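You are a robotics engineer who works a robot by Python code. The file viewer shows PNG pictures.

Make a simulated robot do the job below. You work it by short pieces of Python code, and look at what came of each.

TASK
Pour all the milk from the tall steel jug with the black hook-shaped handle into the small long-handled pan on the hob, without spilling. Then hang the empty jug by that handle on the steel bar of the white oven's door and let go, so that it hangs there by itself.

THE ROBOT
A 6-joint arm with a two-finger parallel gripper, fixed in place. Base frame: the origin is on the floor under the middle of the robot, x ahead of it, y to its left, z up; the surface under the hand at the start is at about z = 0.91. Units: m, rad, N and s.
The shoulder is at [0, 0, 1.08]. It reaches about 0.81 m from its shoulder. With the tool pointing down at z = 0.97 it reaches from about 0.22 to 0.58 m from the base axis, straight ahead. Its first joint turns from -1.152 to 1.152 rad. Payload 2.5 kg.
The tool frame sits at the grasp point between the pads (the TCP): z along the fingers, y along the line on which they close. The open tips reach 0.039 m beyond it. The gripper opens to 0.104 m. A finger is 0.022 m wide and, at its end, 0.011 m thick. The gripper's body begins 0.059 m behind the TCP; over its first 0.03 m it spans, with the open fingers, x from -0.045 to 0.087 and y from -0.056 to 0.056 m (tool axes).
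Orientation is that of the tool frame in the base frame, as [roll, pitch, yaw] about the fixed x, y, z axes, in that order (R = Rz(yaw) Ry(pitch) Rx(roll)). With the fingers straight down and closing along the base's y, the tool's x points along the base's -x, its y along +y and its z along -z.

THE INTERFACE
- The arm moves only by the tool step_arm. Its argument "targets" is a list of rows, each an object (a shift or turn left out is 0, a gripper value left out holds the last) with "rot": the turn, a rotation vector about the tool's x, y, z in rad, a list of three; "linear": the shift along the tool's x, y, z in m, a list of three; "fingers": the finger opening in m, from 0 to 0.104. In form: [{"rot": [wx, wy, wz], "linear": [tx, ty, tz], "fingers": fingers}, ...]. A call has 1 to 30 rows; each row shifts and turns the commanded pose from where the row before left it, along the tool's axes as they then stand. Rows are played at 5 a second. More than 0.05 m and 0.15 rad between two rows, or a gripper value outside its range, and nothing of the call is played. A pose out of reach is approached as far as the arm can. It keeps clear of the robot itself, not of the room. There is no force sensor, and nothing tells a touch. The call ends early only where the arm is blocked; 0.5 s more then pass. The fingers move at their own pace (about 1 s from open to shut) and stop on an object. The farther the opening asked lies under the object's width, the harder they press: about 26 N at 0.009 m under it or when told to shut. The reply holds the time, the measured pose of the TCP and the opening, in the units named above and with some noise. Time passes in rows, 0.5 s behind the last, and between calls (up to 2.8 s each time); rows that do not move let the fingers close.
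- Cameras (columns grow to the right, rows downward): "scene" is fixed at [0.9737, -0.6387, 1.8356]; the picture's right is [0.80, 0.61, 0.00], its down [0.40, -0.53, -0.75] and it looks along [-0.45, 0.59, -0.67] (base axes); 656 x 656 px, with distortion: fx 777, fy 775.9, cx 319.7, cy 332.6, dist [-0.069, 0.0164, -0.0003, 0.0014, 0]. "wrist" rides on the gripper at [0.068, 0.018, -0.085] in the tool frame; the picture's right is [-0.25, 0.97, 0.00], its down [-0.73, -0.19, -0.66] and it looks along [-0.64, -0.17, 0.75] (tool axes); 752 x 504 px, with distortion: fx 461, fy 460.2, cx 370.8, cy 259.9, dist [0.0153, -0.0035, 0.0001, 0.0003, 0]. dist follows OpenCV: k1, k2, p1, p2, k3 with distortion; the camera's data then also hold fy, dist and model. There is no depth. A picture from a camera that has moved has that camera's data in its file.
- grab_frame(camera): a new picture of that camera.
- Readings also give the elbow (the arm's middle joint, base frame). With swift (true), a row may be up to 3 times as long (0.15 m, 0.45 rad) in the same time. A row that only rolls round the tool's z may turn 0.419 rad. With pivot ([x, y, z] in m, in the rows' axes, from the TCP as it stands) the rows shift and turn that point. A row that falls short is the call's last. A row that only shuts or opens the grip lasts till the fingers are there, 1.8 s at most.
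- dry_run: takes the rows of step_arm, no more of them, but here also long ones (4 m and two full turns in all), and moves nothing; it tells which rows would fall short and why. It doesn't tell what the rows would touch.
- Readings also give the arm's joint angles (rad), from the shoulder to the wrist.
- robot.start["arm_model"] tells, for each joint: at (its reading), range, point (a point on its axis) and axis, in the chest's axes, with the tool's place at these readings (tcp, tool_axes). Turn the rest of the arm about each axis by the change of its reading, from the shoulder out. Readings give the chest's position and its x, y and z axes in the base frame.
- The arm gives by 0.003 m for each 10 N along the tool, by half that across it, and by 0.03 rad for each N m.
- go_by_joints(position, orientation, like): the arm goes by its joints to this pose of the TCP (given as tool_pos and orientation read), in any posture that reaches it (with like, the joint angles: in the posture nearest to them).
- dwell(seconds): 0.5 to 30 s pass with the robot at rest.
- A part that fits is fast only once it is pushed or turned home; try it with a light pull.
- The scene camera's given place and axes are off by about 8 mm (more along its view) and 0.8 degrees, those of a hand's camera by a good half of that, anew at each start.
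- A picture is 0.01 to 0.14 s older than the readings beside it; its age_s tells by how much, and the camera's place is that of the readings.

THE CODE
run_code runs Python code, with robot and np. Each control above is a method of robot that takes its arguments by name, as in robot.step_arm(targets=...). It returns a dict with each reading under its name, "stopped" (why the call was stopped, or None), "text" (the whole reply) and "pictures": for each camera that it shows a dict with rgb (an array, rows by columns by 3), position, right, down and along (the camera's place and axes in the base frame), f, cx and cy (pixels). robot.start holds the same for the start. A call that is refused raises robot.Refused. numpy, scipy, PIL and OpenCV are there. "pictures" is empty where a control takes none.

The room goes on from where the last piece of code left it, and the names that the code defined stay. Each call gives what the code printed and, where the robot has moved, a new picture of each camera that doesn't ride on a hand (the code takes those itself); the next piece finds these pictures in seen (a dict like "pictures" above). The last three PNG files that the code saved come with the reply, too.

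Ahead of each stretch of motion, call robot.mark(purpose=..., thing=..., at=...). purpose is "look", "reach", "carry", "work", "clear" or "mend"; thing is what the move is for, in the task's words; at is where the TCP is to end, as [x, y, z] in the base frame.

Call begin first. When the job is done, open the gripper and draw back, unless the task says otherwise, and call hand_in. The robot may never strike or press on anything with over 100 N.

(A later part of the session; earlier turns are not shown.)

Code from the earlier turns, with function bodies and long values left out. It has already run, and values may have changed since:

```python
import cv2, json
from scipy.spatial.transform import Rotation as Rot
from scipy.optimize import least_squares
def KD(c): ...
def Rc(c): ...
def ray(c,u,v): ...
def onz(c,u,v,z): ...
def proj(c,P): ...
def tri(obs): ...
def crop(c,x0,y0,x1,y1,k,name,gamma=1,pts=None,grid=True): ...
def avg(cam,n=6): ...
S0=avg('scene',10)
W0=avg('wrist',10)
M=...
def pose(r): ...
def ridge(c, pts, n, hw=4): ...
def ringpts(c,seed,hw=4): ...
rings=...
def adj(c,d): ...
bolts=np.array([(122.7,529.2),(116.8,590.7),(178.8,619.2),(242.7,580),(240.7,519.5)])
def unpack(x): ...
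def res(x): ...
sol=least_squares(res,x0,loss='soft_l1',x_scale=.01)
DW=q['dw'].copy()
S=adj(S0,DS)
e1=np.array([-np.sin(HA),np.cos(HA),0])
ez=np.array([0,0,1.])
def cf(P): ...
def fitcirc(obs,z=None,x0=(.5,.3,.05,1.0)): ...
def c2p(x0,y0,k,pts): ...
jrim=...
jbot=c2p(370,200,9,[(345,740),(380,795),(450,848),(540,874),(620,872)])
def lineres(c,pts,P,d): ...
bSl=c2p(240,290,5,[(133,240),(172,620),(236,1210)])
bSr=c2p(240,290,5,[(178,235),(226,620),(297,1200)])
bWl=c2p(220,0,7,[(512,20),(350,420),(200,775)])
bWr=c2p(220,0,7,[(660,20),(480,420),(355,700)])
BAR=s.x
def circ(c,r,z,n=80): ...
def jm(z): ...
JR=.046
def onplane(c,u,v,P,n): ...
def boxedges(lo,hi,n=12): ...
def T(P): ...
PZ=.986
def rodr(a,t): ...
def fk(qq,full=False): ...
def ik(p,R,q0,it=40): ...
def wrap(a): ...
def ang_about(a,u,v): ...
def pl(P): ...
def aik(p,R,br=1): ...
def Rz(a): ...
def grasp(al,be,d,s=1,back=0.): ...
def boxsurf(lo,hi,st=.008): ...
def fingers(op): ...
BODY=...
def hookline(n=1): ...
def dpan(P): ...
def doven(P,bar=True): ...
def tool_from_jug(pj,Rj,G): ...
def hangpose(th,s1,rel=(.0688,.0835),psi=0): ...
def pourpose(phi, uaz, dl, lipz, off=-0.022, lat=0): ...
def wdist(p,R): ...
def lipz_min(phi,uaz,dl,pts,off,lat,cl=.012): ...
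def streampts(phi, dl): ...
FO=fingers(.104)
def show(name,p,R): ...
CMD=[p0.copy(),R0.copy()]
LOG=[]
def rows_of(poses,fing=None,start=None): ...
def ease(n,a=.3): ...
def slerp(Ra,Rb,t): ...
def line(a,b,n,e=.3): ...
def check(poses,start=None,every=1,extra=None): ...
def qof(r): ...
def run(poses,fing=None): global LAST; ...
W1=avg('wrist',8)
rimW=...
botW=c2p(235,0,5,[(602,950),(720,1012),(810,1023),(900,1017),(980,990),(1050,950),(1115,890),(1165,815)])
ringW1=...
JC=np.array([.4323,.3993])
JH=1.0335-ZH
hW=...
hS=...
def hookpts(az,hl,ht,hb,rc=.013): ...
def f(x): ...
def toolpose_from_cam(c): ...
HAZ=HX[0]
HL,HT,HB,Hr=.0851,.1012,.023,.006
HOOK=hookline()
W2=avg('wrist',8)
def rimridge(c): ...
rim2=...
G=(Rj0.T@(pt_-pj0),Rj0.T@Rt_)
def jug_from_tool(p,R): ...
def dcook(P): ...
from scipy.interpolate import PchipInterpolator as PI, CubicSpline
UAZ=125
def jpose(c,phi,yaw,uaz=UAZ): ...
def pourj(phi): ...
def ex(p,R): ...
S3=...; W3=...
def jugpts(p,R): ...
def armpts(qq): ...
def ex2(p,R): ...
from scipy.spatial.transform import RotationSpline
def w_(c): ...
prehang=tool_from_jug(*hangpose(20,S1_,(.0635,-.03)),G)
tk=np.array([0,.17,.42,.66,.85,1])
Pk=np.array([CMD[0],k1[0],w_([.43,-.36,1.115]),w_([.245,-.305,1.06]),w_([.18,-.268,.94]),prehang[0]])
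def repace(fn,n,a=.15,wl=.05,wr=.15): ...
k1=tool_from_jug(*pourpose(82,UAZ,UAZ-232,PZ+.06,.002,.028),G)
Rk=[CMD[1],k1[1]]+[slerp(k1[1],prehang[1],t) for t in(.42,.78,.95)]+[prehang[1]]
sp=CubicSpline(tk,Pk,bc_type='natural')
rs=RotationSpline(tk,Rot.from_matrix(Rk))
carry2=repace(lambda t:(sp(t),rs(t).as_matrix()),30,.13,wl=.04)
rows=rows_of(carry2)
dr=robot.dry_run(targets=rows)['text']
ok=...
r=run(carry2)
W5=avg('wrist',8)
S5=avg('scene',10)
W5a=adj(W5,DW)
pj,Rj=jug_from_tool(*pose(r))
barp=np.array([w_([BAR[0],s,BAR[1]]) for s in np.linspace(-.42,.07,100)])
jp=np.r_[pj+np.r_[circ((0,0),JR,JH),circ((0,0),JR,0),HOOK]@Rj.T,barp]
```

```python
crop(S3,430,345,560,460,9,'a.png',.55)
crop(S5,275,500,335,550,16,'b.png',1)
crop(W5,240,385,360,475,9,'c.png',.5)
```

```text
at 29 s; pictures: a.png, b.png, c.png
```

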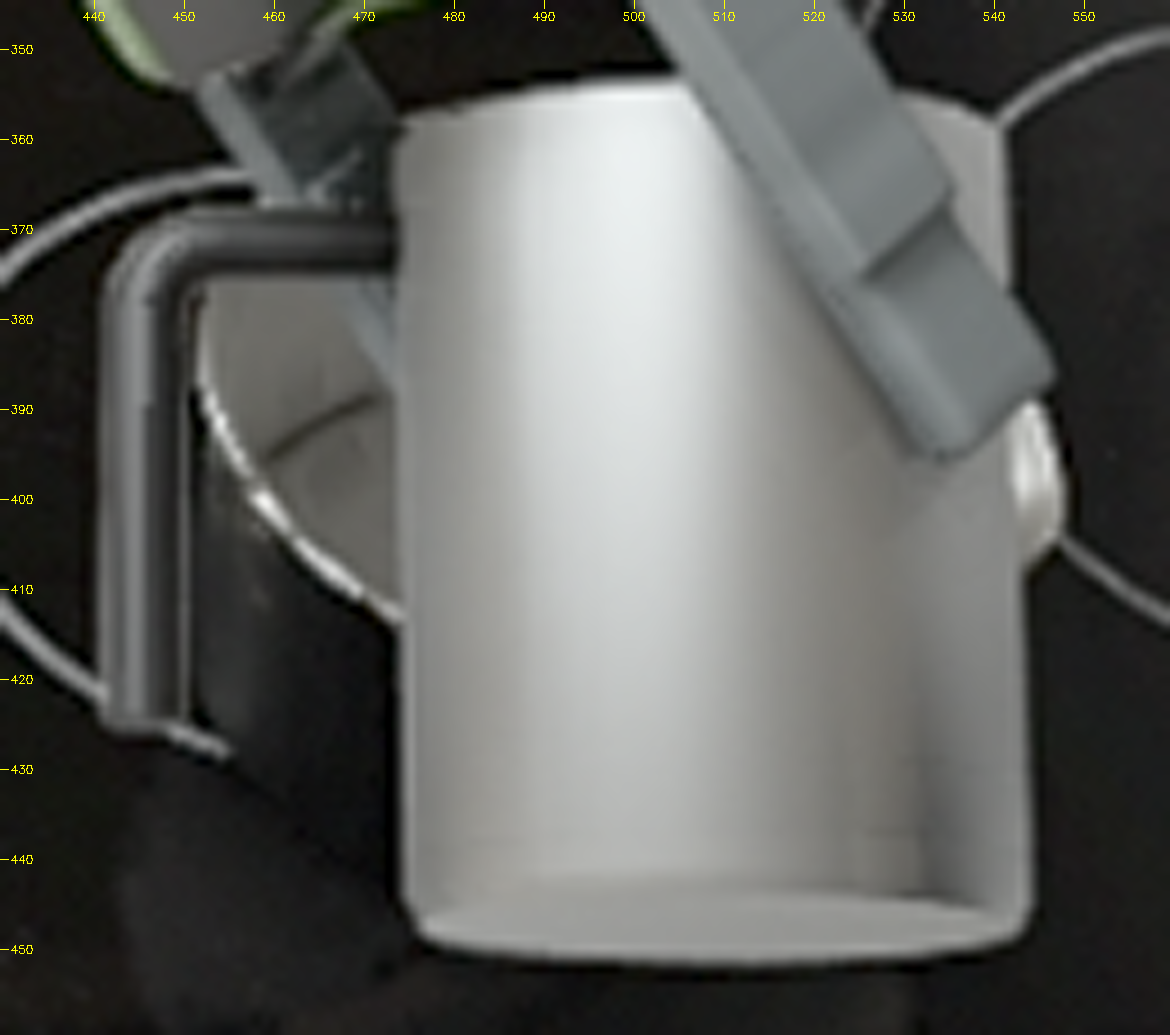

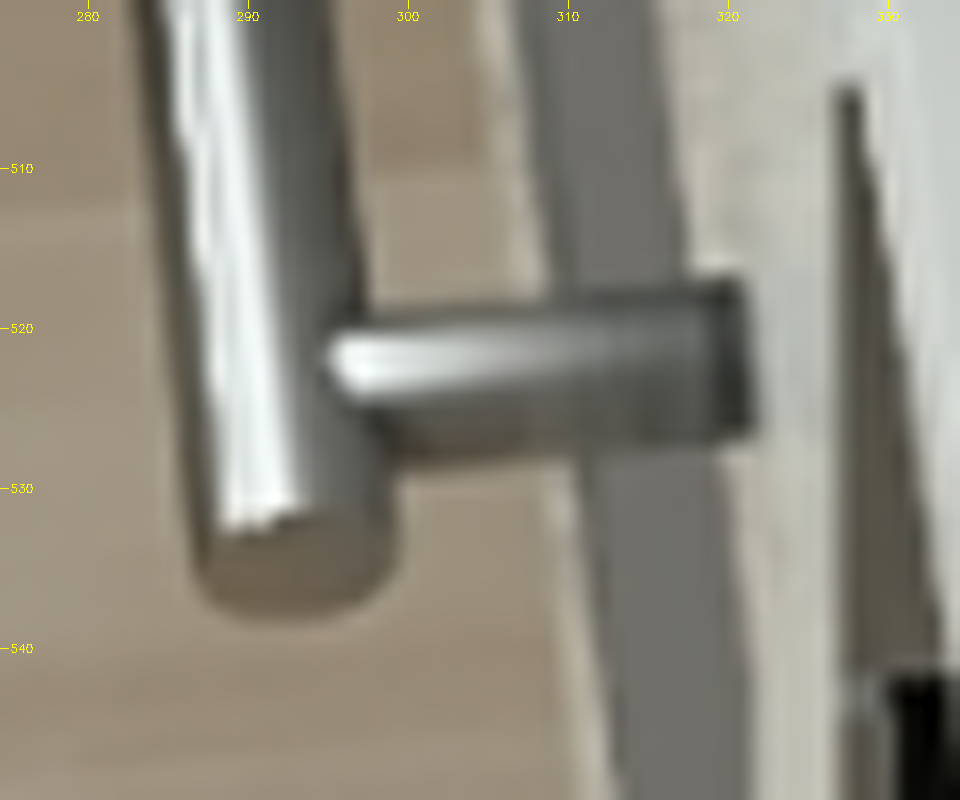

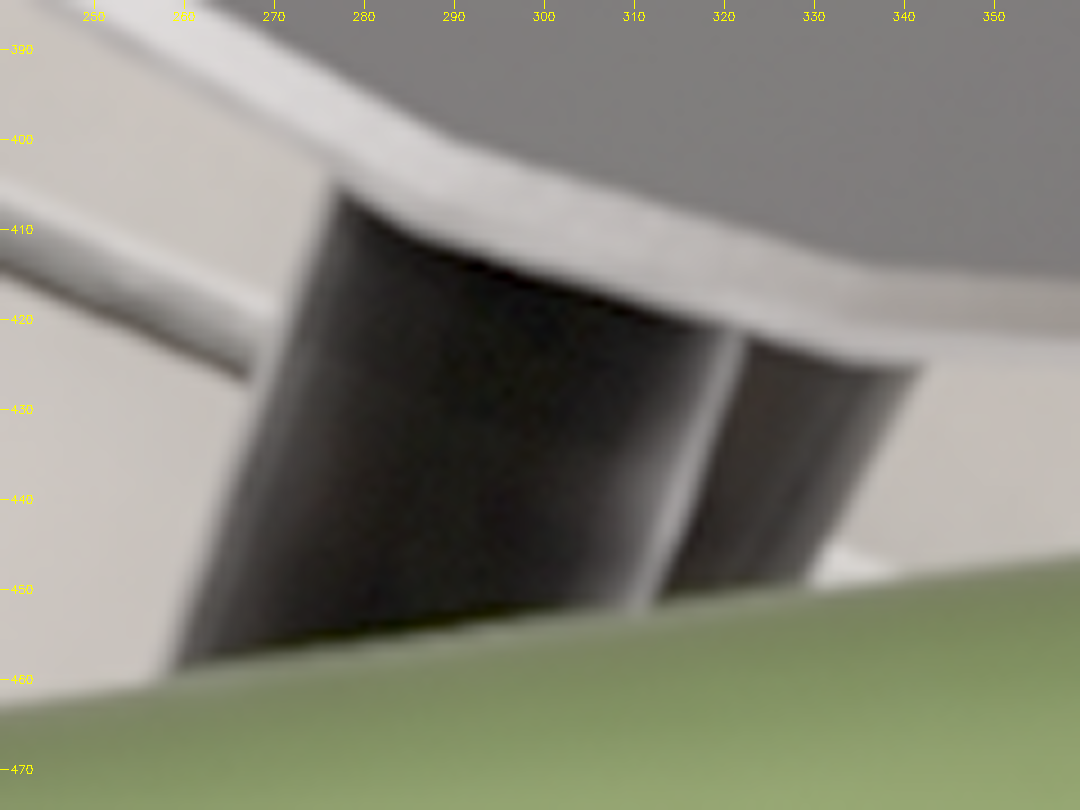

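```python
Mn_p=np.array([.068,.018,-.085]); Mn_R=Rot.from_matrix(np.array([[-0.2531,0.9675,0.0007],[-0.7296,-0.1904,-0.6568],[-0.6353,-0.1667,0.754]])).as_matrix()
def tp(c):
    R=Rot.from_matrix(Rc(c).T@Mn_R).as_matrix(); return c['position']-R@Mn_p,R
views={0:W0,1:W1,2:W2,3:W3,5:W5}; TP={k:tp(v) for k,v in views.items()}
for k in TP: print(k,TP[k][0])
print(pose(LAST)[0],fk(qof(LAST))[0])
def und(c,pts):
    K,D=KD(c); x=cv2.undistortPoints(np.array(pts,float)[:,None],K,D)[:,0]; d=np.c_[x,np.ones(len(x))]; return d/np.linalg.norm(d,axis=1)[:,None]
def rays(c,pts): return und(c,pts)@Rc(c)
def sdf_cyl(X,R,H,rr=.002):
    a=np.hypot(X[...,0],X[...,1])-R+rr; b=np.abs(X[...,2]-H/2)-H/2+rr
    return np.minimum(np.maximum(a,b),0)+np.hypot(np.maximum(a,0),np.maximum(b,0))-rr
def sdf_hook(X,hl,ht,hb,hr,rc=.0123):
    a=X[...,0]-(hl-rc); b=X[...,2]-(ht-rc)
    d2=np.where((a>0)&(b>0),np.hypot(a,b),np.maximum(a,b))-rc
    d=np.hypot(d2,X[...,1])-hr; e=np.maximum(hb-X[...,2],.04-X[...,0])
    return np.minimum(np.maximum(d,e),0)+np.hypot(np.maximum(d,0),np.maximum(e,0))
def sil(c,pts,pj,Rj,fn,cen):
    d=rays(c,pts)@Rj; o=Rj.T@(c['position']-pj); t0=d@(np.array(cen)-o)
    t=t0[:,None]+np.linspace(-.09,.09,91); v=fn(o+t[...,None]*d[:,None]); tb=t[np.arange(len(t)),v.argmin(1)]
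    t=tb[:,None]+np.linspace(-.002,.002,41); return fn(o+t[...,None]*d[:,None]).min(1)
j5=c2p(180,385,10,[(112,430),(135,330),(190,250),(280,175),(400,135),(135,510),(230,630),(330,765),(430,895),(500,945),(580,957),(680,938),(780,870),(850,770),(872,670),(850,590),(790,505),(725,410)])
h5=c2p(180,385,10,[(745,248),(820,227),(880,247),(925,305),(990,400),(1047,490),(1015,518),(960,460),(900,370),(850,300),(800,295),(745,312)])
j3=c2p(430,345,9,[(393,160),(397,400),(400,650),(403,890),(425,937),(560,958),(750,966),(950,955),(1030,915),(1028,700),(1015,250),(1005,135),(950,100),(650,75),(520,88),(420,115)])
h3=c2p(430,345,9,[(370,206),(250,207),(180,215),(125,248),(100,320),(98,500),(99,680),(140,730),(192,700),(191,500),(190,330),(230,273),(340,273)])
hw5=c2p(240,385,9,[(325,200),(250,400),(165,665),(748,345),(700,480),(660,590),(925,368),(865,480),(815,575)])
b5=c2p(105,200,14,[(520,272),(595,298),(300,728),(430,780)])+c2p(480,355,8,[(440,124),(800,266),(1170,412),(100,350),(300,434),(510,523)])
be5=c2p(105,200,14,[(410,272),(330,335),(265,420),(228,520),(220,610),(235,675)])
bS=c2p(180,385,10,[(916,20),(950,340),(985,690),(1022,1030),(1020,20),(1062,380),(1103,700),(1143,1030)])+c2p(275,500,16,[(128,20),(190,520),(330,20),(370,280)])+bSl[:1]+bSr[:1]
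beS=c2p(275,500,16,[(215,605),(290,626),(370,600)]); beW=c2p(220,0,7,[(215,812),(270,838)])
botin=c2p(0,0,2,[(622,440),(815,240),(1022,430),(830,644),(680,298),(960,292),(965,590),(680,590)])
def camw(k,dt,dw):
    p,R=TP[k]; p=p+dt[:3]; R=Rot.from_rotvec(dt[3:]).as_matrix()@R
    c=dict(W0,position=p+R@Mn_p); c['right'],c['down'],c['along']=Mn_R@R.T; return adj(c,dw),p,R
Wn=dict(W0,position=Mn_p,right=Mn_R[0],down=Mn_R[1],along=Mn_R[2])
N0=len(sol.x); Gj=(-G[1].T@G[0],G[1].T)
def un2(x):
    q=unpack(x[:N0]); y=x[N0:]; q.update(dt=dict(zip(views,y[:30].reshape(5,6))),gj=y[30:36],dim=y[36:42],jw=y[42:45],bar=y[45:50]); return q
def onzs(c,pts,z):
    d=rays(c,pts); return c['position']+d*((z-c['position'][2])/d[:,2])[:,None]
def res2(x,parts=False):
    q=un2(x); S=adj(S0,q['ds']); C={k:camw(k,q['dt'][k],q['dw']) for k in views}; W=C[0][0]; Wt=adj(Wn,q['dw']); r={}
    r['pri']=np.r_[q['ds']/[.004,.004,.007,.008,.008,.008],q['dw']/[.0025,.0025,.004,.005,.005,.005],np.concatenate([v/[.0006,.0006,.0006,.002,.002,.002] for v in q['dt'].values()])]
    hw,g,z1,z0=q['pad']; P=np.array([[sx*hw,sy*g,z] for z in(z1,z0) for sy in(-1,1) for sx in(1,-1)])
    r['pad']=np.r_[(hw-.011)/.0007,(g-.0519)/.0005,(z1-.039)/.001,((proj(Wt,P)-[(203.5,171.5),(235,223.5),(560,80.5),(559.7,151.5),(110.5,355),(168.5,411),(703,243),(682,328)])/1.5).ravel(),((proj(S,C[0][1]+P[[1,2,3]]@C[0][2].T)-[(272.3,215.5),(307.8,179.6),(318.3,184)])/.8).ravel()]
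    br,bz,ph=q['bolt']; a=ph+np.arange(5)*np.pi/3; BP=np.c_[br*np.cos(a),br*np.sin(a),a*0+bz]
    r['bolt']=np.r_[((proj(S,BP)-bolts)/.5).ravel(),(proj(C[5][0],BP[3])[0]-[696.3,151.8])/1.]
    hx,hy,ha,hl,hd=q['hob']; f1=np.array([-np.sin(ha),np.cos(ha),0]); f2=np.array([np.cos(ha),np.sin(ha),0]); o=np.array([hx,hy,q['zh']])
    r['hob']=np.r_[(q['zc']-.91)/.005,(q['zh']-q['zc']-.005)/.003,((proj(S,[o,o+f1*hl,o+f1*hl+f2*hd])-[(375.5,481.6),(324.5,245.8),(566.2,227.4)])/1.).ravel(),((proj(W,[o,o+f2*hd])-[(308.6,258.2),(598.4,377.8)])/1.).ravel()]
    rr=[]
    for (k,v),rg in zip(rings.items(),q['ring']):
        for c,pp in [(S if cn=='S' else W,pp) for cn,pp in v.items()]+([(C[1][0],ringW1)] if k=='FL' else []):
            X=onzs(c,pp,q['zh']); rr+=list((np.hypot(X[:,0]-rg[0],X[:,1]-rg[1])-rg[2])/.001)
    for (k,(a,b)),p in zip(M.items(),q['pts']):
        X=[*p,q['zk'] if k[0]=='k' else q['zc']]; rr+=list((proj(S,X)[0]-a)/.6)+list((proj(W,X)[0]-b)/.6)
    r['ring']=np.array(rr)
    R_,H_,hl_,ht_,hb_,hr_=q['dim']; fc=lambda X:sdf_cyl(X,R_,H_); fh=lambda X:sdf_hook(X,hl_,ht_,hb_,hr_)
    def rimr(c,pts,pj,Rj):
        d=rays(c,pts)@Rj; o=Rj.T@(c['position']-pj); X=o+d*((H_-.0005-o[2])/d[:,2])[:,None]; return np.hypot(X[:,0],X[:,1])-R_
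    pw=np.r_[q['jw'][:2],q['zh']]; Rw=Rz(q['jw'][2]); cc=(0,0,.06); ch=(.08,0,.07)
    r['jw']=np.r_[rimr(S,jrim,pw,Rw)/.0015,rimr(C[1][0],rimW,pw,Rw)/.0005,sil(C[1][0],botW,pw,Rw,fc,cc)/.0006,sil(S,jbot,pw,Rw,fc,cc)/.0015,sil(C[1][0],hW,pw,Rw,fh,ch)/.0006,sil(S,hS,pw,Rw,fh,ch)/.0015]
    gp=Gj[0]+q['gj'][:3]; gR=Gj[1]@Rot.from_rotvec(q['gj'][3:]).as_matrix()
    J={k:(C[k][1]+C[k][2]@gp,C[k][2]@gR) for k in(2,3,5)}
    r['grip']=np.r_[(J[2][0]-pw)/[.001,.001,.0005],Rot.from_matrix(J[2][1]@Rw.T).as_rotvec()/.01,(gp+gR@[0,0,.088])[1]/.0005]
    r['jt']=np.r_[rimr(Wt,rim2,gp,gR)/.0005,sil(Wt,hw5,gp,gR,fh,ch)/.0005]
    r['j3']=np.r_[sil(S,j3,*J[3],fc,cc),sil(S,h3,*J[3],fh,ch)]/.0007
    r['j5']=np.r_[sil(S,j5,*J[5],fc,cc),sil(S,h5,*J[5],fh,ch)]/.0007
    bx,bz,brd,bend,da=q['bar']; g1=np.array([-np.sin(ha+da),np.cos(ha+da),0]); Pb=w_([bx,-.26,bz]); Rb=np.c_[np.cross(g1,ez),-ez,g1]; Rb[:,0]=np.cross(Rb[:,1],Rb[:,2])
    def ln(c,pts):
        n=np.cross(rays(c,pts),g1); n/=np.linalg.norm(n,axis=1)[:,None]; return np.abs(n@(Pb-c['position']))-brd
    pe=Pb+g1*(bend+.26); fb=lambda X:sdf_cyl(X,brd,.4,.0003)
    r['bar']=np.r_[da/.003,ln(S,bS)/.0006,ln(W,bWl+bWr)/.0006,ln(C[5][0],b5)/.0003,sil(C[5][0],be5,pe,Rb,fb,(0,0,0))/.0004,sil(S,beS,pe,Rb,fb,(0,0,0))/.0007,sil(W,beW,pe,Rb,fb,(0,0,0))/.0007]
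    return (r,S,C,J,gp,gR) if parts else np.concatenate(list(r.values()))
xx=np.r_[sol.x,np.zeros(36),JR,JH,HL,HT,HB,Hr,JC,HAZ,.278,.731,.01,-.418,0]
import time; t0=time.time()
def jac(x):
    f0=res2(x); return np.array([(res2(x+1e-5*np.eye(len(x))[i])-f0)/1e-5 for i in range(len(x))]).T
sol2=least_squares(res2,xx,jac=jac,loss='soft_l1',x_scale=.003,max_nfev=20); q2=un2(sol2.x); print(time.time()-t0)
rp,Sb,Cb,Jb,gp,gR=res2(sol2.x,True)
for k in('ds','dw','pad','zh','zc','hob','dt','gj','dim','jw','bar'): print(k,q2[k])
for k,v in rp.items(): print(k,'rms %.2f max %.1f'%(np.sqrt((v**2).mean()),np.abs(v).max()))
print(np.round(rp['bar'],1),np.round(rp['j5'],1),np.round(rp['bolt'],1))
cov=np.linalg.inv(sol2.jac.T@sol2.jac); print(np.sqrt(np.diag(cov))[-20:])
print('bar in jug',Jb[5][1].T@(w_([q2['bar'][0],-.26,q2['bar'][1]])-Jb[5][0]),Jb[5][1].T@e1)
```

```text
0 [0.3386 0.1048 1.2585]
1 [0.4108 0.3335 1.0902]
2 [0.4297 0.3912 1.0152]
3 [0.7113 0.1065 1.074 ]
5 [ 0.3098 -0.0554  0.8397]
[ 0.309  -0.0556  0.8394] [ 0.3088 -0.0557  0.8394]
15.85615062713623
ds [ 0.0065 -0.0008 -0.0061  0.0084  0.0143  0.0018]
dw [-0.0038  0.0017  0.0006 -0.0004 -0.0046 -0.008 ]
pad [ 0.0104  0.0525  0.0389 -0.0302]
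zh 0.9157305819810326
zc 0.9109581660457023
hob [ 0.6121 -0.0454  0.7855  0.586   0.5076]
dt {0: array([ 0.0006,  0.0005, -0.0002,  0.0003, -0.0002,  0.0018]), 1: array([-0.0001, -0.0004, -0.0001, -0.0001,  0.0003, -0.    ]), 2: array([-0.0001, -0.    ,  0.0001,  0.0001,  0.0005,  0.    ]), 3: array([-0.0001, -0.0002,  0.0004, -0.0009,  0.0003, -0.001 ]), 5: array([-0.0004, -0.0002, -0.0003, -0.0016,  0.0005, -0.0011])}
gj [0.0004 0.0016 0.0016 0.012  0.007  0.004 ]
dim [0.0459 0.1208 0.0849 0.1056 0.0298 0.0055]
jw [0.4329 0.3992 3.9243]
bar [ 0.2791  0.7244  0.0107 -0.4178  0.0002]
pri rms 0.69 max 1.8
pad rms 0.60 max 1.3
bolt rms 33.22 max 109.4
hob rms 0.59 max 1.7
ring rms 0.62 max 6.9
jw rms 0.70 max 2.2
grip rms 0.63 max 1.3
jt rms 2.85 max 10.2
j3 rms 1.44 max 2.7
j5 rms 0.71 max 1.5
bar rms 0.78 max 2.4
[ 0.1 -1.6 -1.4 -0.6 -0.7 -0.1 -0.6  0.1 -0.   1.2 -0.2 -0.9  0.5 -2.4
 -1.4  0.4 -0.9 -0.5  0.1 -0.6 -0.7 -0.4  0.  -0.1 -0.1  1.5  1.1  0.7
 -0.   0.6  1.5  0.3 -0.1  0.1  0.   0.1  0.4 -0.4 -0.  -0.3 -0.3 -0.3] [-0.5  0.1  0.2  0.9 -0.  -0.6 -1.1 -0.1  0.2 -0.1 -0.   0.9  0.1 -0.8
 -0.9 -0.2 -0.7 -0.8 -0.9 -0.1 -1.2 -1.5 -0.6 -0.4 -1.5 -0.9 -0.6 -0.
  0.  -0.3] [  -0.4    0.     0.1    0.2    0.3   -0.2   -0.1   -0.    -0.4   -0.3
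 -109.4  -35.7]
[0.0006 0.0006 0.0012 0.0053 0.0045 0.0039 0.0002 0.0005 0.0003 0.0006
 0.0009 0.0001 0.0005 0.0008 0.0048 0.0004 0.0016 0.0001 0.0008 0.0021]
bar in jug [ 0.0625  0.0003 -0.0416] [-0.0003  0.9999 -0.0107]
at 29 s; pictures: none, as the robot has not moved
```

```python
br,bz,ph=q2['bolt']; a=ph+np.arange(6)*np.pi/3; print(proj(Cb[5][0],np.c_[br*np.cos(a),br*np.sin(a),a*0+bz]))
print(np.round(rp['jt'],1)); print(np.round(rp['j3'],1))
JR,JH,HL,HT,HB,Hr=q2['dim']; HOOK=hookline()
crop(W5,240,385,360,504,8,'c.png',.5,proj(Cb[5][0],Jb[5][0]+HOOK@Jb[5][1].T))
crop(W5,540,0,752,200,5,'b.png',.8,proj(Cb[5][0],np.c_[br*np.cos(a),br*np.sin(a),a*0+bz]))
```

```text
[[ 837.7488  -76.2533]
 [ 698.1386 -111.3106]
 [ 578.5533   -3.5407]
 [ 586.8939  116.1211]
 [ 697.6591  152.0708]
 [ 826.1642   68.2106]]
[  1.4  -0.1  -0.    0.3   0.5  -0.1  -0.9  -0.9  -0.5   0.2   0.3  -0.4
  -0.4   0.4   1.1   0.9   0.4   0.2  -0.6  -0.7  -0.5  -0.3  -0.9  -0.3
  -0.1  -0.5  -7.1 -10.2  -9.7  -1.   -0.6  -0.2]
[-0.   0.3  0.8  1.2  1.4  1.1  1.8  2.3 -0.1  0.9  2.4  1.7  0.4  0.5
  1.   1.9 -0.1 -0.2 -0.3  1.   1.3  2.2  2.4  0.1  2.   2.3  2.7 -0.9
 -0.8]
at 29 s; pictures: c.png, b.png
```

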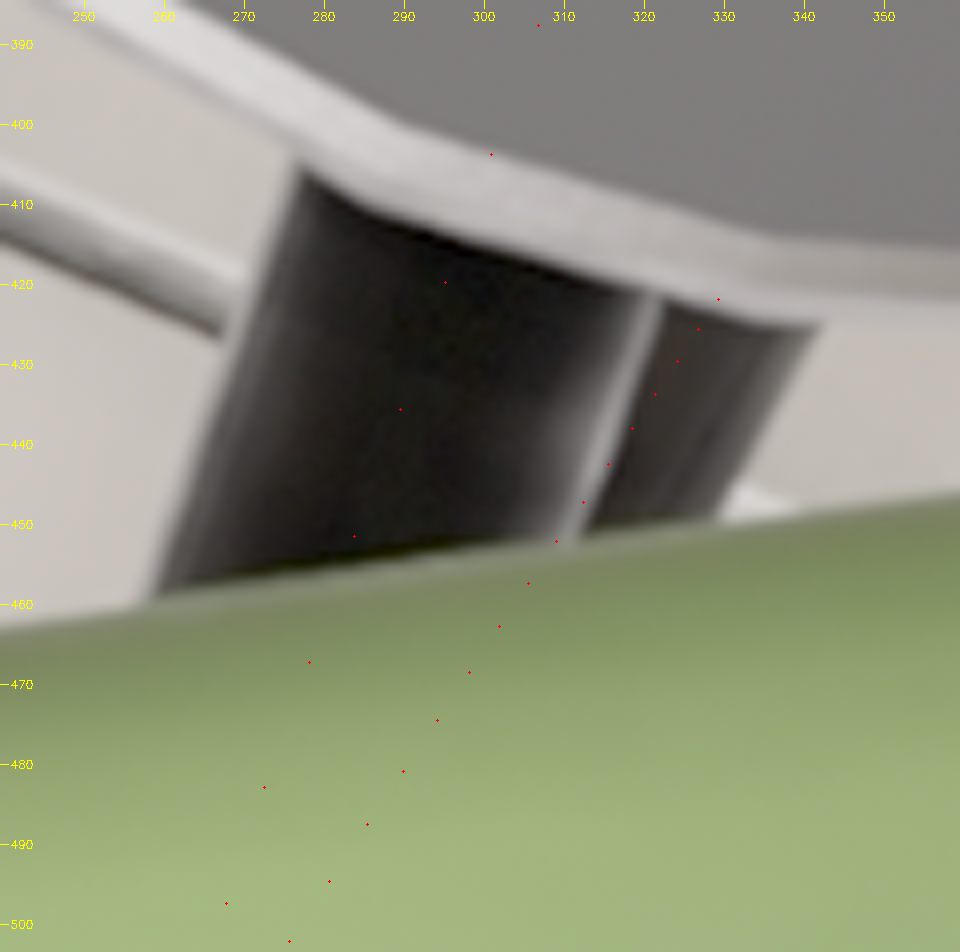

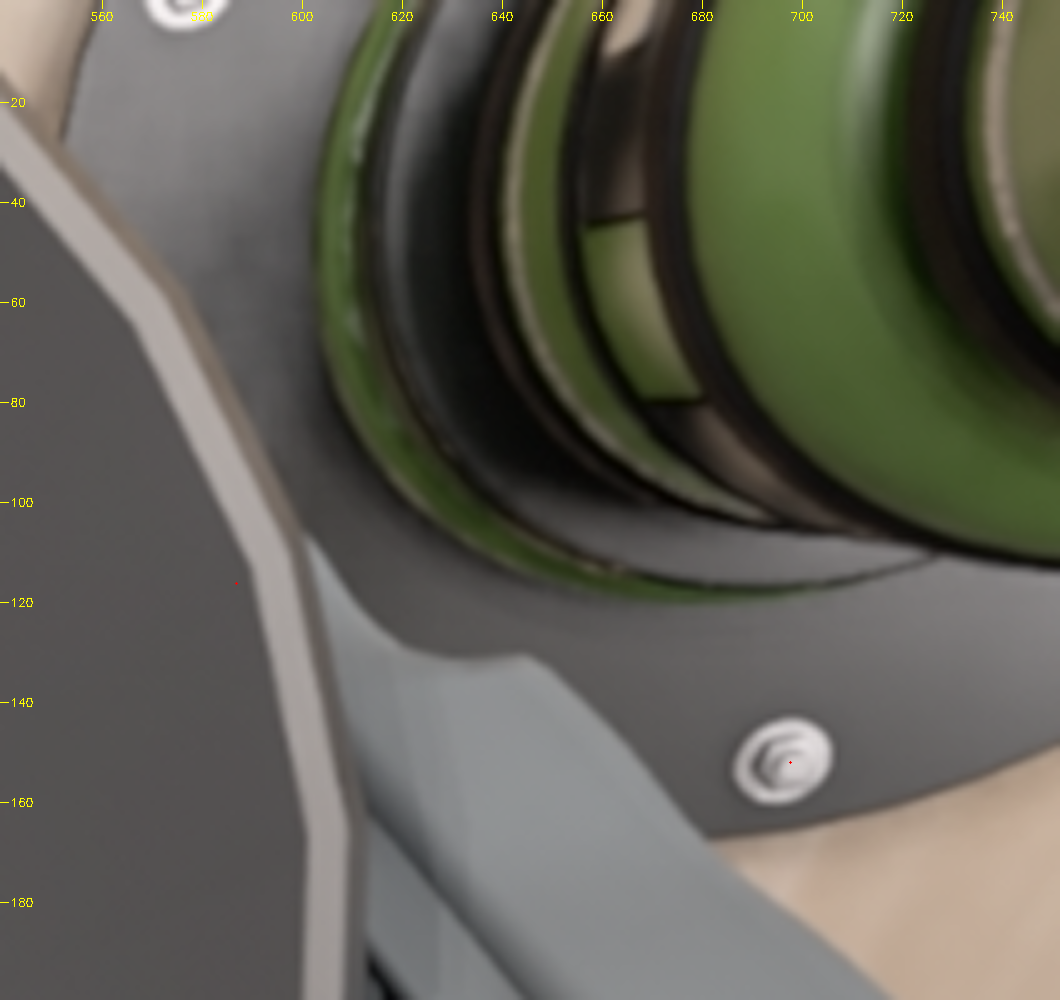

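```python
import inspect
hw5=hw5[:3]+hw5[6:]
_res2=res2
def res3(x,parts=False):
    r,S_,C,J,gp,gR=_res2(x,True); q=un2(x); br,bz,ph=q['bolt']; a=ph+4*np.pi/3
    r['bolt'][-2:]=(proj(C[5][0],[br*np.cos(a),br*np.sin(a),bz])[0]-[696.8,151.9])/1.
    return (r,S_,C,J,gp,gR) if parts else np.concatenate(list(r.values()))
def jac(x):
    f0=res3(x); return np.array([(res3(x+1e-5*np.eye(len(x))[i])-f0)/1e-5 for i in range(len(x))]).T
sol3=least_squares(res3,sol2.x,jac=jac,loss='soft_l1',x_scale=.003,max_nfev=20); q2=un2(sol3.x)
rp,Sb,Cb,Jb,gp,gR=res3(sol3.x,True)
for k in('ds','dw','zh','zc','hob','gj','dim','jw','bar'): print(k,q2[k])
for k,v in rp.items(): print(k,'rms %.2f max %.1f'%(np.sqrt((v**2).mean()),np.abs(v).max()))
print('bar in jug',Jb[5][1].T@(w_([q2['bar'][0],-.26,q2['bar'][1]])-Jb[5][0]),Jb[5][1].T@e1)
bz=q2['bar'][1]
HA2=q2['hob'][2]+q2['bar'][4]; f2=np.array([np.cos(HA2),np.sin(HA2),0]); Pb=w_([q2['bar'][0],-.26,bz])
for p in[(321.2,521.7),(294.3,340.5)]: print('post end off bar',(onz(Sb,*p,bz)-Pb)@f2)
print('counter edge',[((onz(Sb,*p,q2['zc'])-Pb)@f2).round(4) for p in [(296,300),(306,360),(330,495)]])
# door top seam seen from wrist
for p in [(20,312),(80,341),(215,400),(262,423)]:
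    X=onplane(Cb[5][0],*p,Pb+.049*f2,f2); print('seam',cf(X))
print('tool now',Cb[5][1]-CMD[0],Rot.from_matrix(Cb[5][2]@CMD[1].T).as_rotvec())
```

```text
ds [ 0.0075 -0.0003 -0.0059  0.0081  0.015   0.0021]
dw [-0.0039  0.0015  0.0007 -0.0001 -0.0056 -0.0078]
zh 0.915496687397482
zc 0.9105611326894849
hob [ 0.6122 -0.0451  0.7859  0.5861  0.5075]
gj [0.0004 0.0011 0.0019 0.007  0.0066 0.0038]
dim [0.0459 0.1209 0.0849 0.1054 0.0303 0.0057]
jw [0.4328 0.3994 3.9245]
bar [ 0.2793  0.7241  0.0107 -0.4175  0.    ]
pri rms 0.70 max 1.9
pad rms 0.60 max 1.2
bolt rms 0.15 max 0.2
hob rms 0.62 max 1.8
ring rms 0.62 max 6.9
jw rms 0.66 max 2.2
grip rms 0.48 max 1.0
jt rms 0.58 max 1.5
j3 rms 1.39 max 2.4
j5 rms 0.77 max 1.6
bar rms 0.76 max 2.0
bar in jug [ 0.0625  0.0008 -0.0418] [-0.0005  1.     -0.0067]
post end off bar 0.04961223841734311
post end off bar 0.04895371833646686
counter edge [np.float64(0.049), np.float64(0.05), np.float64(0.0538)]
seam [ 0.3292 -0.454   0.7659]
seam [ 0.329  -0.4119  0.7679]
seam [ 0.3287 -0.3272  0.7682]
seam [ 0.3285 -0.2986  0.7697]
tool now [ 0.001  -0.0006  0.0017] [-0.0019  0.0035 -0.0041]
at 29 s; pictures: none, as the robot has not moved
```

```python
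JR,JH,HL,HT,HB,Hr=q2['dim']; Hr=.006
HOOK=hookline(); JUG=np.concatenate([circ((0,0),JR,z,72) for z in np.linspace(0,JH,40)])
G=(-gR.T@gp,gR.T); HA=HA2; e2=f2; e1=np.cross(ez,e2)
BAR=np.array([Pb@e2,bz,.0107]); DOOR=BAR[0]+.049; S1_=Jb[5][0]@e1
OFFp=Cb[5][1]-CMD[0]; OFFR=Cb[5][2]@CMD[1].T
def tocmd(c): return (c[0]-OFFp,OFFR.T@c[1])
def toact(c): return (c[0]+OFFp,OFFR@c[1])
kb=np.array([-.0418,0,.035,.065,.086]); thf=PI(kb,[20,20.5,21,22.5,24]); bxf=PI(kb,[.0625,.0625,.0628,.0645,.0665])
act=[tool_from_jug(*hangpose(float(thf(b)),S1_,(float(bxf(b)),b)),G) for b in kb[0]+(kb[-1]-kb[0])*np.clip(np.cumsum(w_v:=np.r_[.4,1,1.4,1.5,1.5,1.5,1.5,1.4,1.3,1.2,1.1,1,.8,.6,.4,.2])/w_v.sum(),0,1)]
def dbar(X): C=cf(X); return (np.hypot(C[:,0]-BAR[0],C[:,2]-BAR[1])-BAR[2]).min()
def ex3(p,R):
    pj,Rj=jug_from_tool(p,R); Hk=pj+np.r_[HOOK,[[HL,0,HB]]]@Rj.T
    return 'jug-bar %.4f hook-bar %.4f hook-door %.4f body %.3f fing %.3f arm %.3f'%(dbar(pj+JUG@Rj.T),dbar(Hk)-Hr,doven(Hk,False).min()-Hr,doven(p+BODY@R.T).min(),doven(p+FO@R.T).min(),doven(armpts(aik(p,R))).min()-.042)
print(ex3(*toact(CMD)))
check(act,start=toact(CMD),extra=ex3)
low=[tocmd(c) for c in act]
print(robot.dry_run(targets=rows_of(low))['text'])
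```

```text
Traceback (most recent call last):
  File "code37", line 10
SyntaxError: assignment expression cannot be used in a comprehension iterable expression
at 29 s; pictures: none, as the robot has not moved
```

```python
JR,JH,HL,HT,HB,Hr=q2['dim']; Hr=.006
HOOK=hookline(); JUG=np.concatenate([circ((0,0),JR,z,72) for z in np.linspace(0,JH,40)])
G=(-gR.T@gp,gR.T); HA=HA2; e2=f2; e1=np.cross(ez,e2)
BAR=np.array([Pb@e2,bz,.0107]); DOOR=BAR[0]+.049; S1_=Jb[5][0]@e1
OFFp=Cb[5][1]-CMD[0]; OFFR=Cb[5][2]@CMD[1].T
def tocmd(c): return (c[0]-OFFp,OFFR.T@c[1])
def toact(c): return (c[0]+OFFp,OFFR@c[1])
kb=np.array([-.0418,0,.035,.065,.086]); thf=PI(kb,[20,20.5,21,22.5,24]); bxf=PI(kb,[.0625,.0625,.0628,.0645,.0665])
w_v=np.r_[.4,1,1.4,1.5,1.5,1.5,1.5,1.4,1.3,1.2,1.1,1,.8,.6,.4,.2]
bs=kb[0]+(kb[-1]-kb[0])*np.clip(np.cumsum(w_v)/w_v.sum(),0,1)
act=[tool_from_jug(*hangpose(float(thf(b)),S1_,(float(bxf(b)),b)),G) for b in bs]
def dbar(X): C=cf(X); return (np.hypot(C[:,0]-BAR[0],C[:,2]-BAR[1])-BAR[2]).min()
def ex3(p,R):
    pj,Rj=jug_from_tool(p,R); Hk=pj+np.r_[HOOK,[[HL,0,HB]]]@Rj.T
    return 'jug-bar %.4f hook-bar %.4f hook-door %.4f body %.3f fing %.3f arm %.3f'%(dbar(pj+JUG@Rj.T),dbar(Hk)-Hr,doven(Hk,False).min()-Hr,doven(p+BODY@R.T).min(),doven(p+FO@R.T).min(),doven(armpts(aik(p,R))).min()-.042)
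print(ex3(*toact(CMD)))
check(act,start=toact(CMD),extra=ex3)
low=[tocmd(c) for c in act]
print(robot.dry_run(targets=rows_of(low))['text'])
```

```text
jug-bar 0.0342 hook-bar 0.0588 hook-door 0.0458 body 0.073 fing 0.087 arm 0.105
n 16 max lin 0.012 rot 0.013
0 [ 0.309 -0.055  0.836] wd 0.300 [-0.11  0.79  2.3  -1.65  0.5   0.21] jug-bar 0.0315 hook-bar 0.0559 hook-door 0.0456 body 0.074 fing 0.086 arm 0.103
1 [ 0.311 -0.053  0.828] wd 0.304 [-0.11  0.82  2.29 -1.68  0.5   0.25] jug-bar 0.0246 hook-bar 0.0487 hook-door 0.0431 body 0.072 fing 0.083 arm 0.097
2 [ 0.313 -0.051  0.818] wd 0.308 [-0.12  0.85  2.27 -1.71  0.5   0.3 ] jug-bar 0.0157 hook-bar 0.0389 hook-door 0.0396 body 0.068 fing 0.078 arm 0.087
3 [ 0.316 -0.048  0.807] wd 0.313 [-0.12  0.89  2.25 -1.75  0.5   0.34] jug-bar 0.0083 hook-bar 0.0286 hook-door 0.0358 body 0.064 fing 0.070 arm 0.077
4 [ 0.318 -0.046  0.796] wd 0.319 [-0.13  0.93  2.23 -1.78  0.5   0.39] jug-bar 0.0060 hook-bar 0.0192 hook-door 0.0319 body 0.060 fing 0.060 arm 0.068
5 [ 0.321 -0.043  0.785] wd 0.325 [-0.14  0.96  2.2  -1.81  0.5   0.42] jug-bar 0.0060 hook-bar 0.0111 hook-door 0.0280 body 0.056 fing 0.050 arm 0.059
6 [ 0.324 -0.04   0.774] wd 0.331 [-0.14  1.    2.18 -1.83  0.5   0.46] jug-bar 0.0061 hook-bar 0.0061 hook-door 0.0241 body 0.053 fing 0.041 arm 0.050
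7 [ 0.326 -0.038  0.764] wd 0.337 [-0.15  1.03  2.15 -1.86  0.5   0.49] jug-bar 0.0063 hook-bar 0.0054 hook-door 0.0205 body 0.044 fing 0.034 arm 0.043
8 [ 0.328 -0.036  0.754] wd 0.342 [-0.15  1.07  2.13 -1.89  0.5   0.53] jug-bar 0.0066 hook-bar 0.0051 hook-door 0.0172 body 0.039 fing 0.029 arm 0.037
9 [ 0.33  -0.034  0.745] wd 0.346 [-0.15  1.09  2.12 -1.93  0.49  0.58] jug-bar 0.0072 hook-bar 0.0044 hook-door 0.0143 body 0.035 fing 0.024 arm 0.034
10 [ 0.332 -0.032  0.736] wd 0.350 [-0.16  1.12  2.1  -1.97  0.49  0.62] jug-bar 0.0078 hook-bar 0.0038 hook-door 0.0115 body 0.032 fing 0.018 arm 0.032
11 [ 0.333 -0.031  0.729] wd 0.354 [-0.16  1.14  2.08 -2.    0.49  0.66] jug-bar 0.0084 hook-bar 0.0033 hook-door 0.0089 body 0.031 fing 0.014 arm 0.030
12 [ 0.335 -0.029  0.722] wd 0.357 [-0.16  1.16  2.07 -2.03  0.49  0.69] jug-bar 0.0090 hook-bar 0.0026 hook-door 0.0068 body 0.031 fing 0.011 arm 0.030
13 [ 0.336 -0.028  0.718] wd 0.359 [-0.16  1.18  2.06 -2.05  0.49  0.71] jug-bar 0.0095 hook-bar 0.0022 hook-door 0.0052 body 0.026 fing 0.009 arm 0.029
14 [ 0.336 -0.028  0.714] wd 0.361 [-0.16  1.19  2.05 -2.06  0.49  0.73] jug-bar 0.0098 hook-bar 0.0018 hook-door 0.0041 body 0.023 fing 0.007 arm 0.029
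15 [ 0.337 -0.027  0.713] wd 0.361 [-0.16  1.19  2.05 -2.07  0.49  0.74] jug-bar 0.0100 hook-bar 0.0018 hook-door 0.0036 body 0.021 fing 0.006 arm 0.029
every row is in reach
at 29 s; pictures: scene
```

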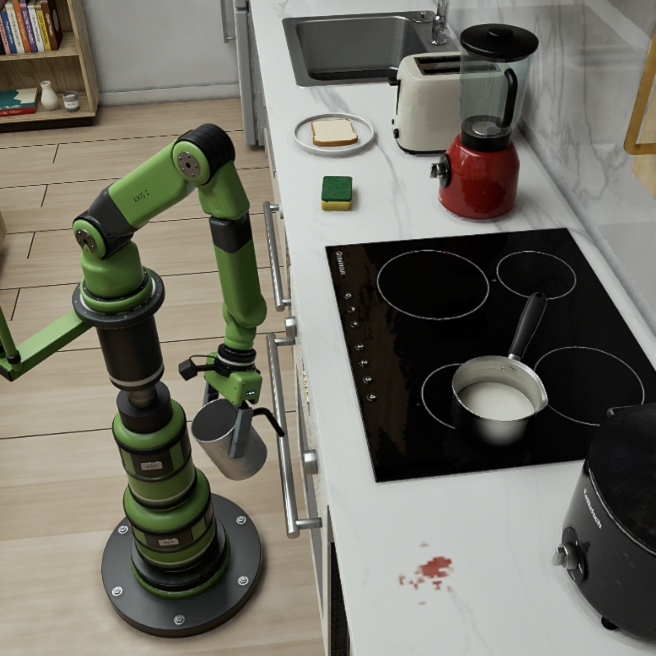

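```python
robot.mark(purpose='carry',thing='hang the jug by its handle on the oven bar',at=low[-1][0].tolist())
r=run(low)
W6=avg('wrist',6); S6=avg('scene',10); TP[6]=tp(W6); c6,p6,R6=camw(6,np.zeros(6),q2['dw'])
pj,Rj=jug_from_tool(p6,R6); print('bar in jug',Rj.T@(w_([BAR[0],S1_,BAR[1]])-pj)); print(ex3(p6,R6))
bl=np.array([w_([BAR[0],s,BAR[1]]) for s in np.linspace(-.417,.07,100)])
jp=np.r_[pj+np.r_[circ((0,0),JR,JH),circ((0,0),JR,0),HOOK]@Rj.T,bl]
crop(W6,0,0,752,504,2,'a.png',.7,proj(c6,jp))
crop(S6,200,380,330,530,8,'b.png',.7,proj(Sb,jp))
```

```text
t 32.8 stopped None open 0.0912 pos [ 0.3352 -0.0275  0.7116] err mm [-0.6 -0.9  0.4] rot err [ 0.0024  0.0003 -0.0021] q [-0.157  1.196  2.058 -2.108  0.496  0.771]
bar in jug [ 0.0667 -0.0015  0.0863]
jug-bar 0.0101 hook-bar 0.0016 hook-door 0.0034 body 0.021 fing 0.006 arm 0.030
at 33 s; pictures: scene, a.png, b.png
```

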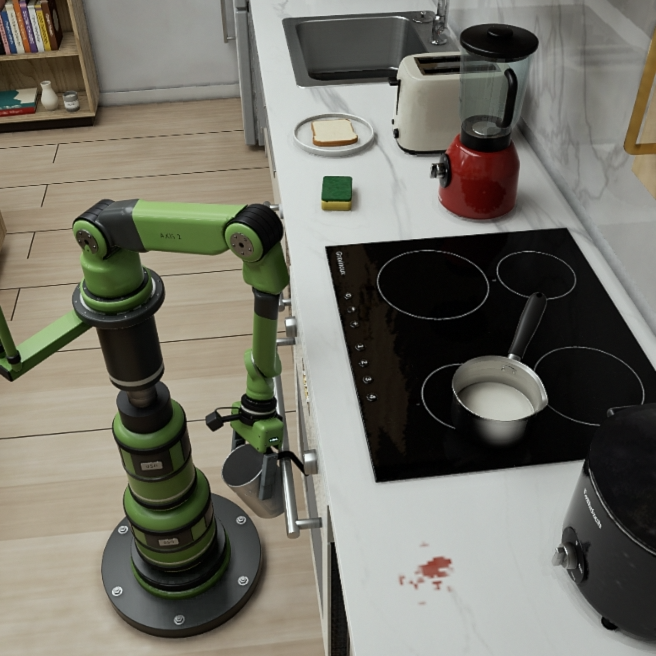

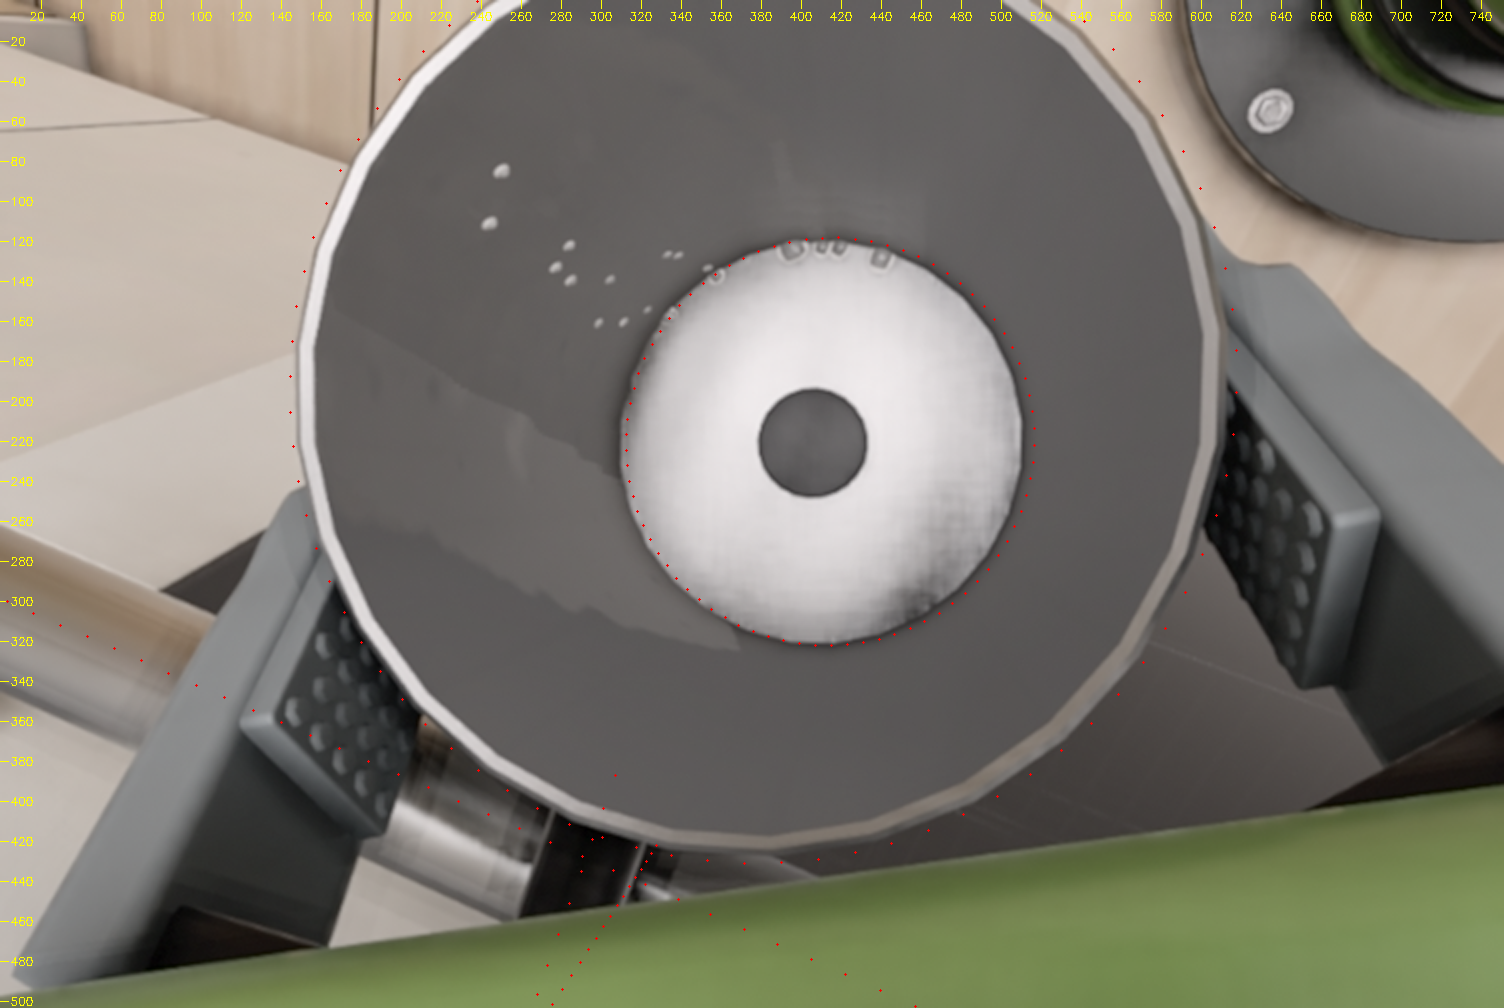

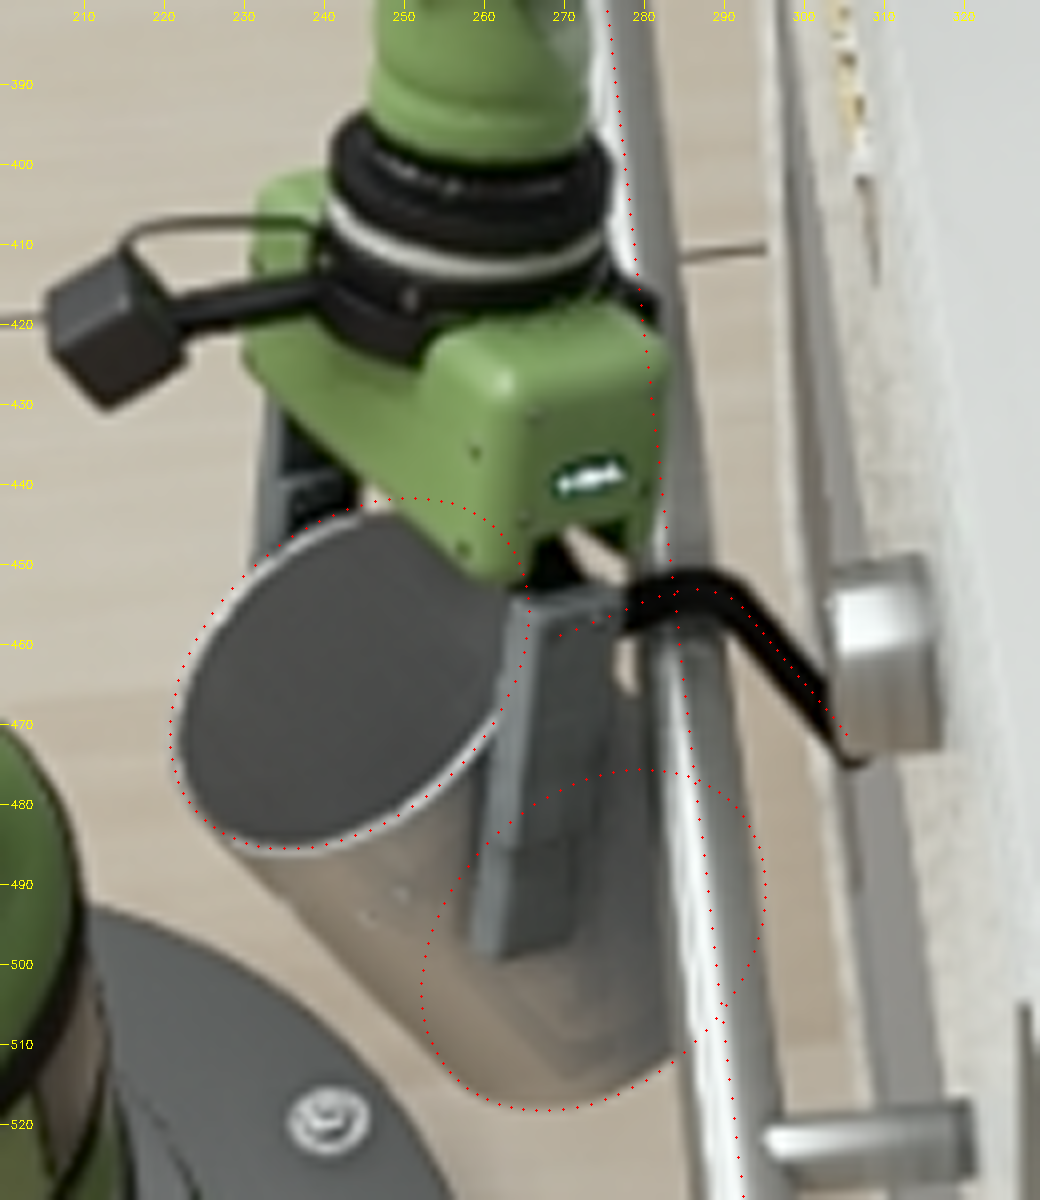

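```python
pts6=[(0.5,262),(50,283.5),(105,307.5),(0.5,345),(64,374.5),(186,431),(250,458.5)]
def f(x):
    n=np.cross(rays(c6,pts6),e1); n/=np.linalg.norm(n,axis=1)[:,None]; return np.abs(n@(w_([x[0],0,x[1]])-c6['position']))-BAR[2]
s=least_squares(f,BAR[:2]); print(s.x,BAR,s.fun*1000)
seat=Rj.T@(w_([s.x[0],S1_,s.x[1]])-pj); print(seat)
if abs(seat[0]-.0665)<.004 and abs(seat[2]-.087)<.006:
    robot.mark(purpose='clear',thing='let go of the jug on the oven bar',at=CMD[0].tolist())
    here=(CMD[0].copy(),CMD[1].copy())
    r=run([here]*3,[.104,None,None])
    W7=avg('wrist',3); S7=avg('scene',6)
    crop(W7,0,0,752,504,2,'a.png',.7,proj(c6,jp))
    crop(S7,200,380,330,530,8,'b.png',.7,proj(Sb,jp))
```

```text
[0.2782 0.725 ] [0.2782 0.7241 0.0107] [ 0.0978  0.0072 -0.1112 -0.0438  0.0815  0.2037 -0.2476]
[ 0.0671 -0.0015  0.0871]
t 33.7 stopped None open 0.104 pos [ 0.3353 -0.0275  0.7117] err mm [-0.5 -0.9  0.5] rot err [ 0.0024  0.0003 -0.0021] q [-0.157  1.196  2.059 -2.108  0.496  0.771]
at 34 s; pictures: scene, a.png, b.png
```

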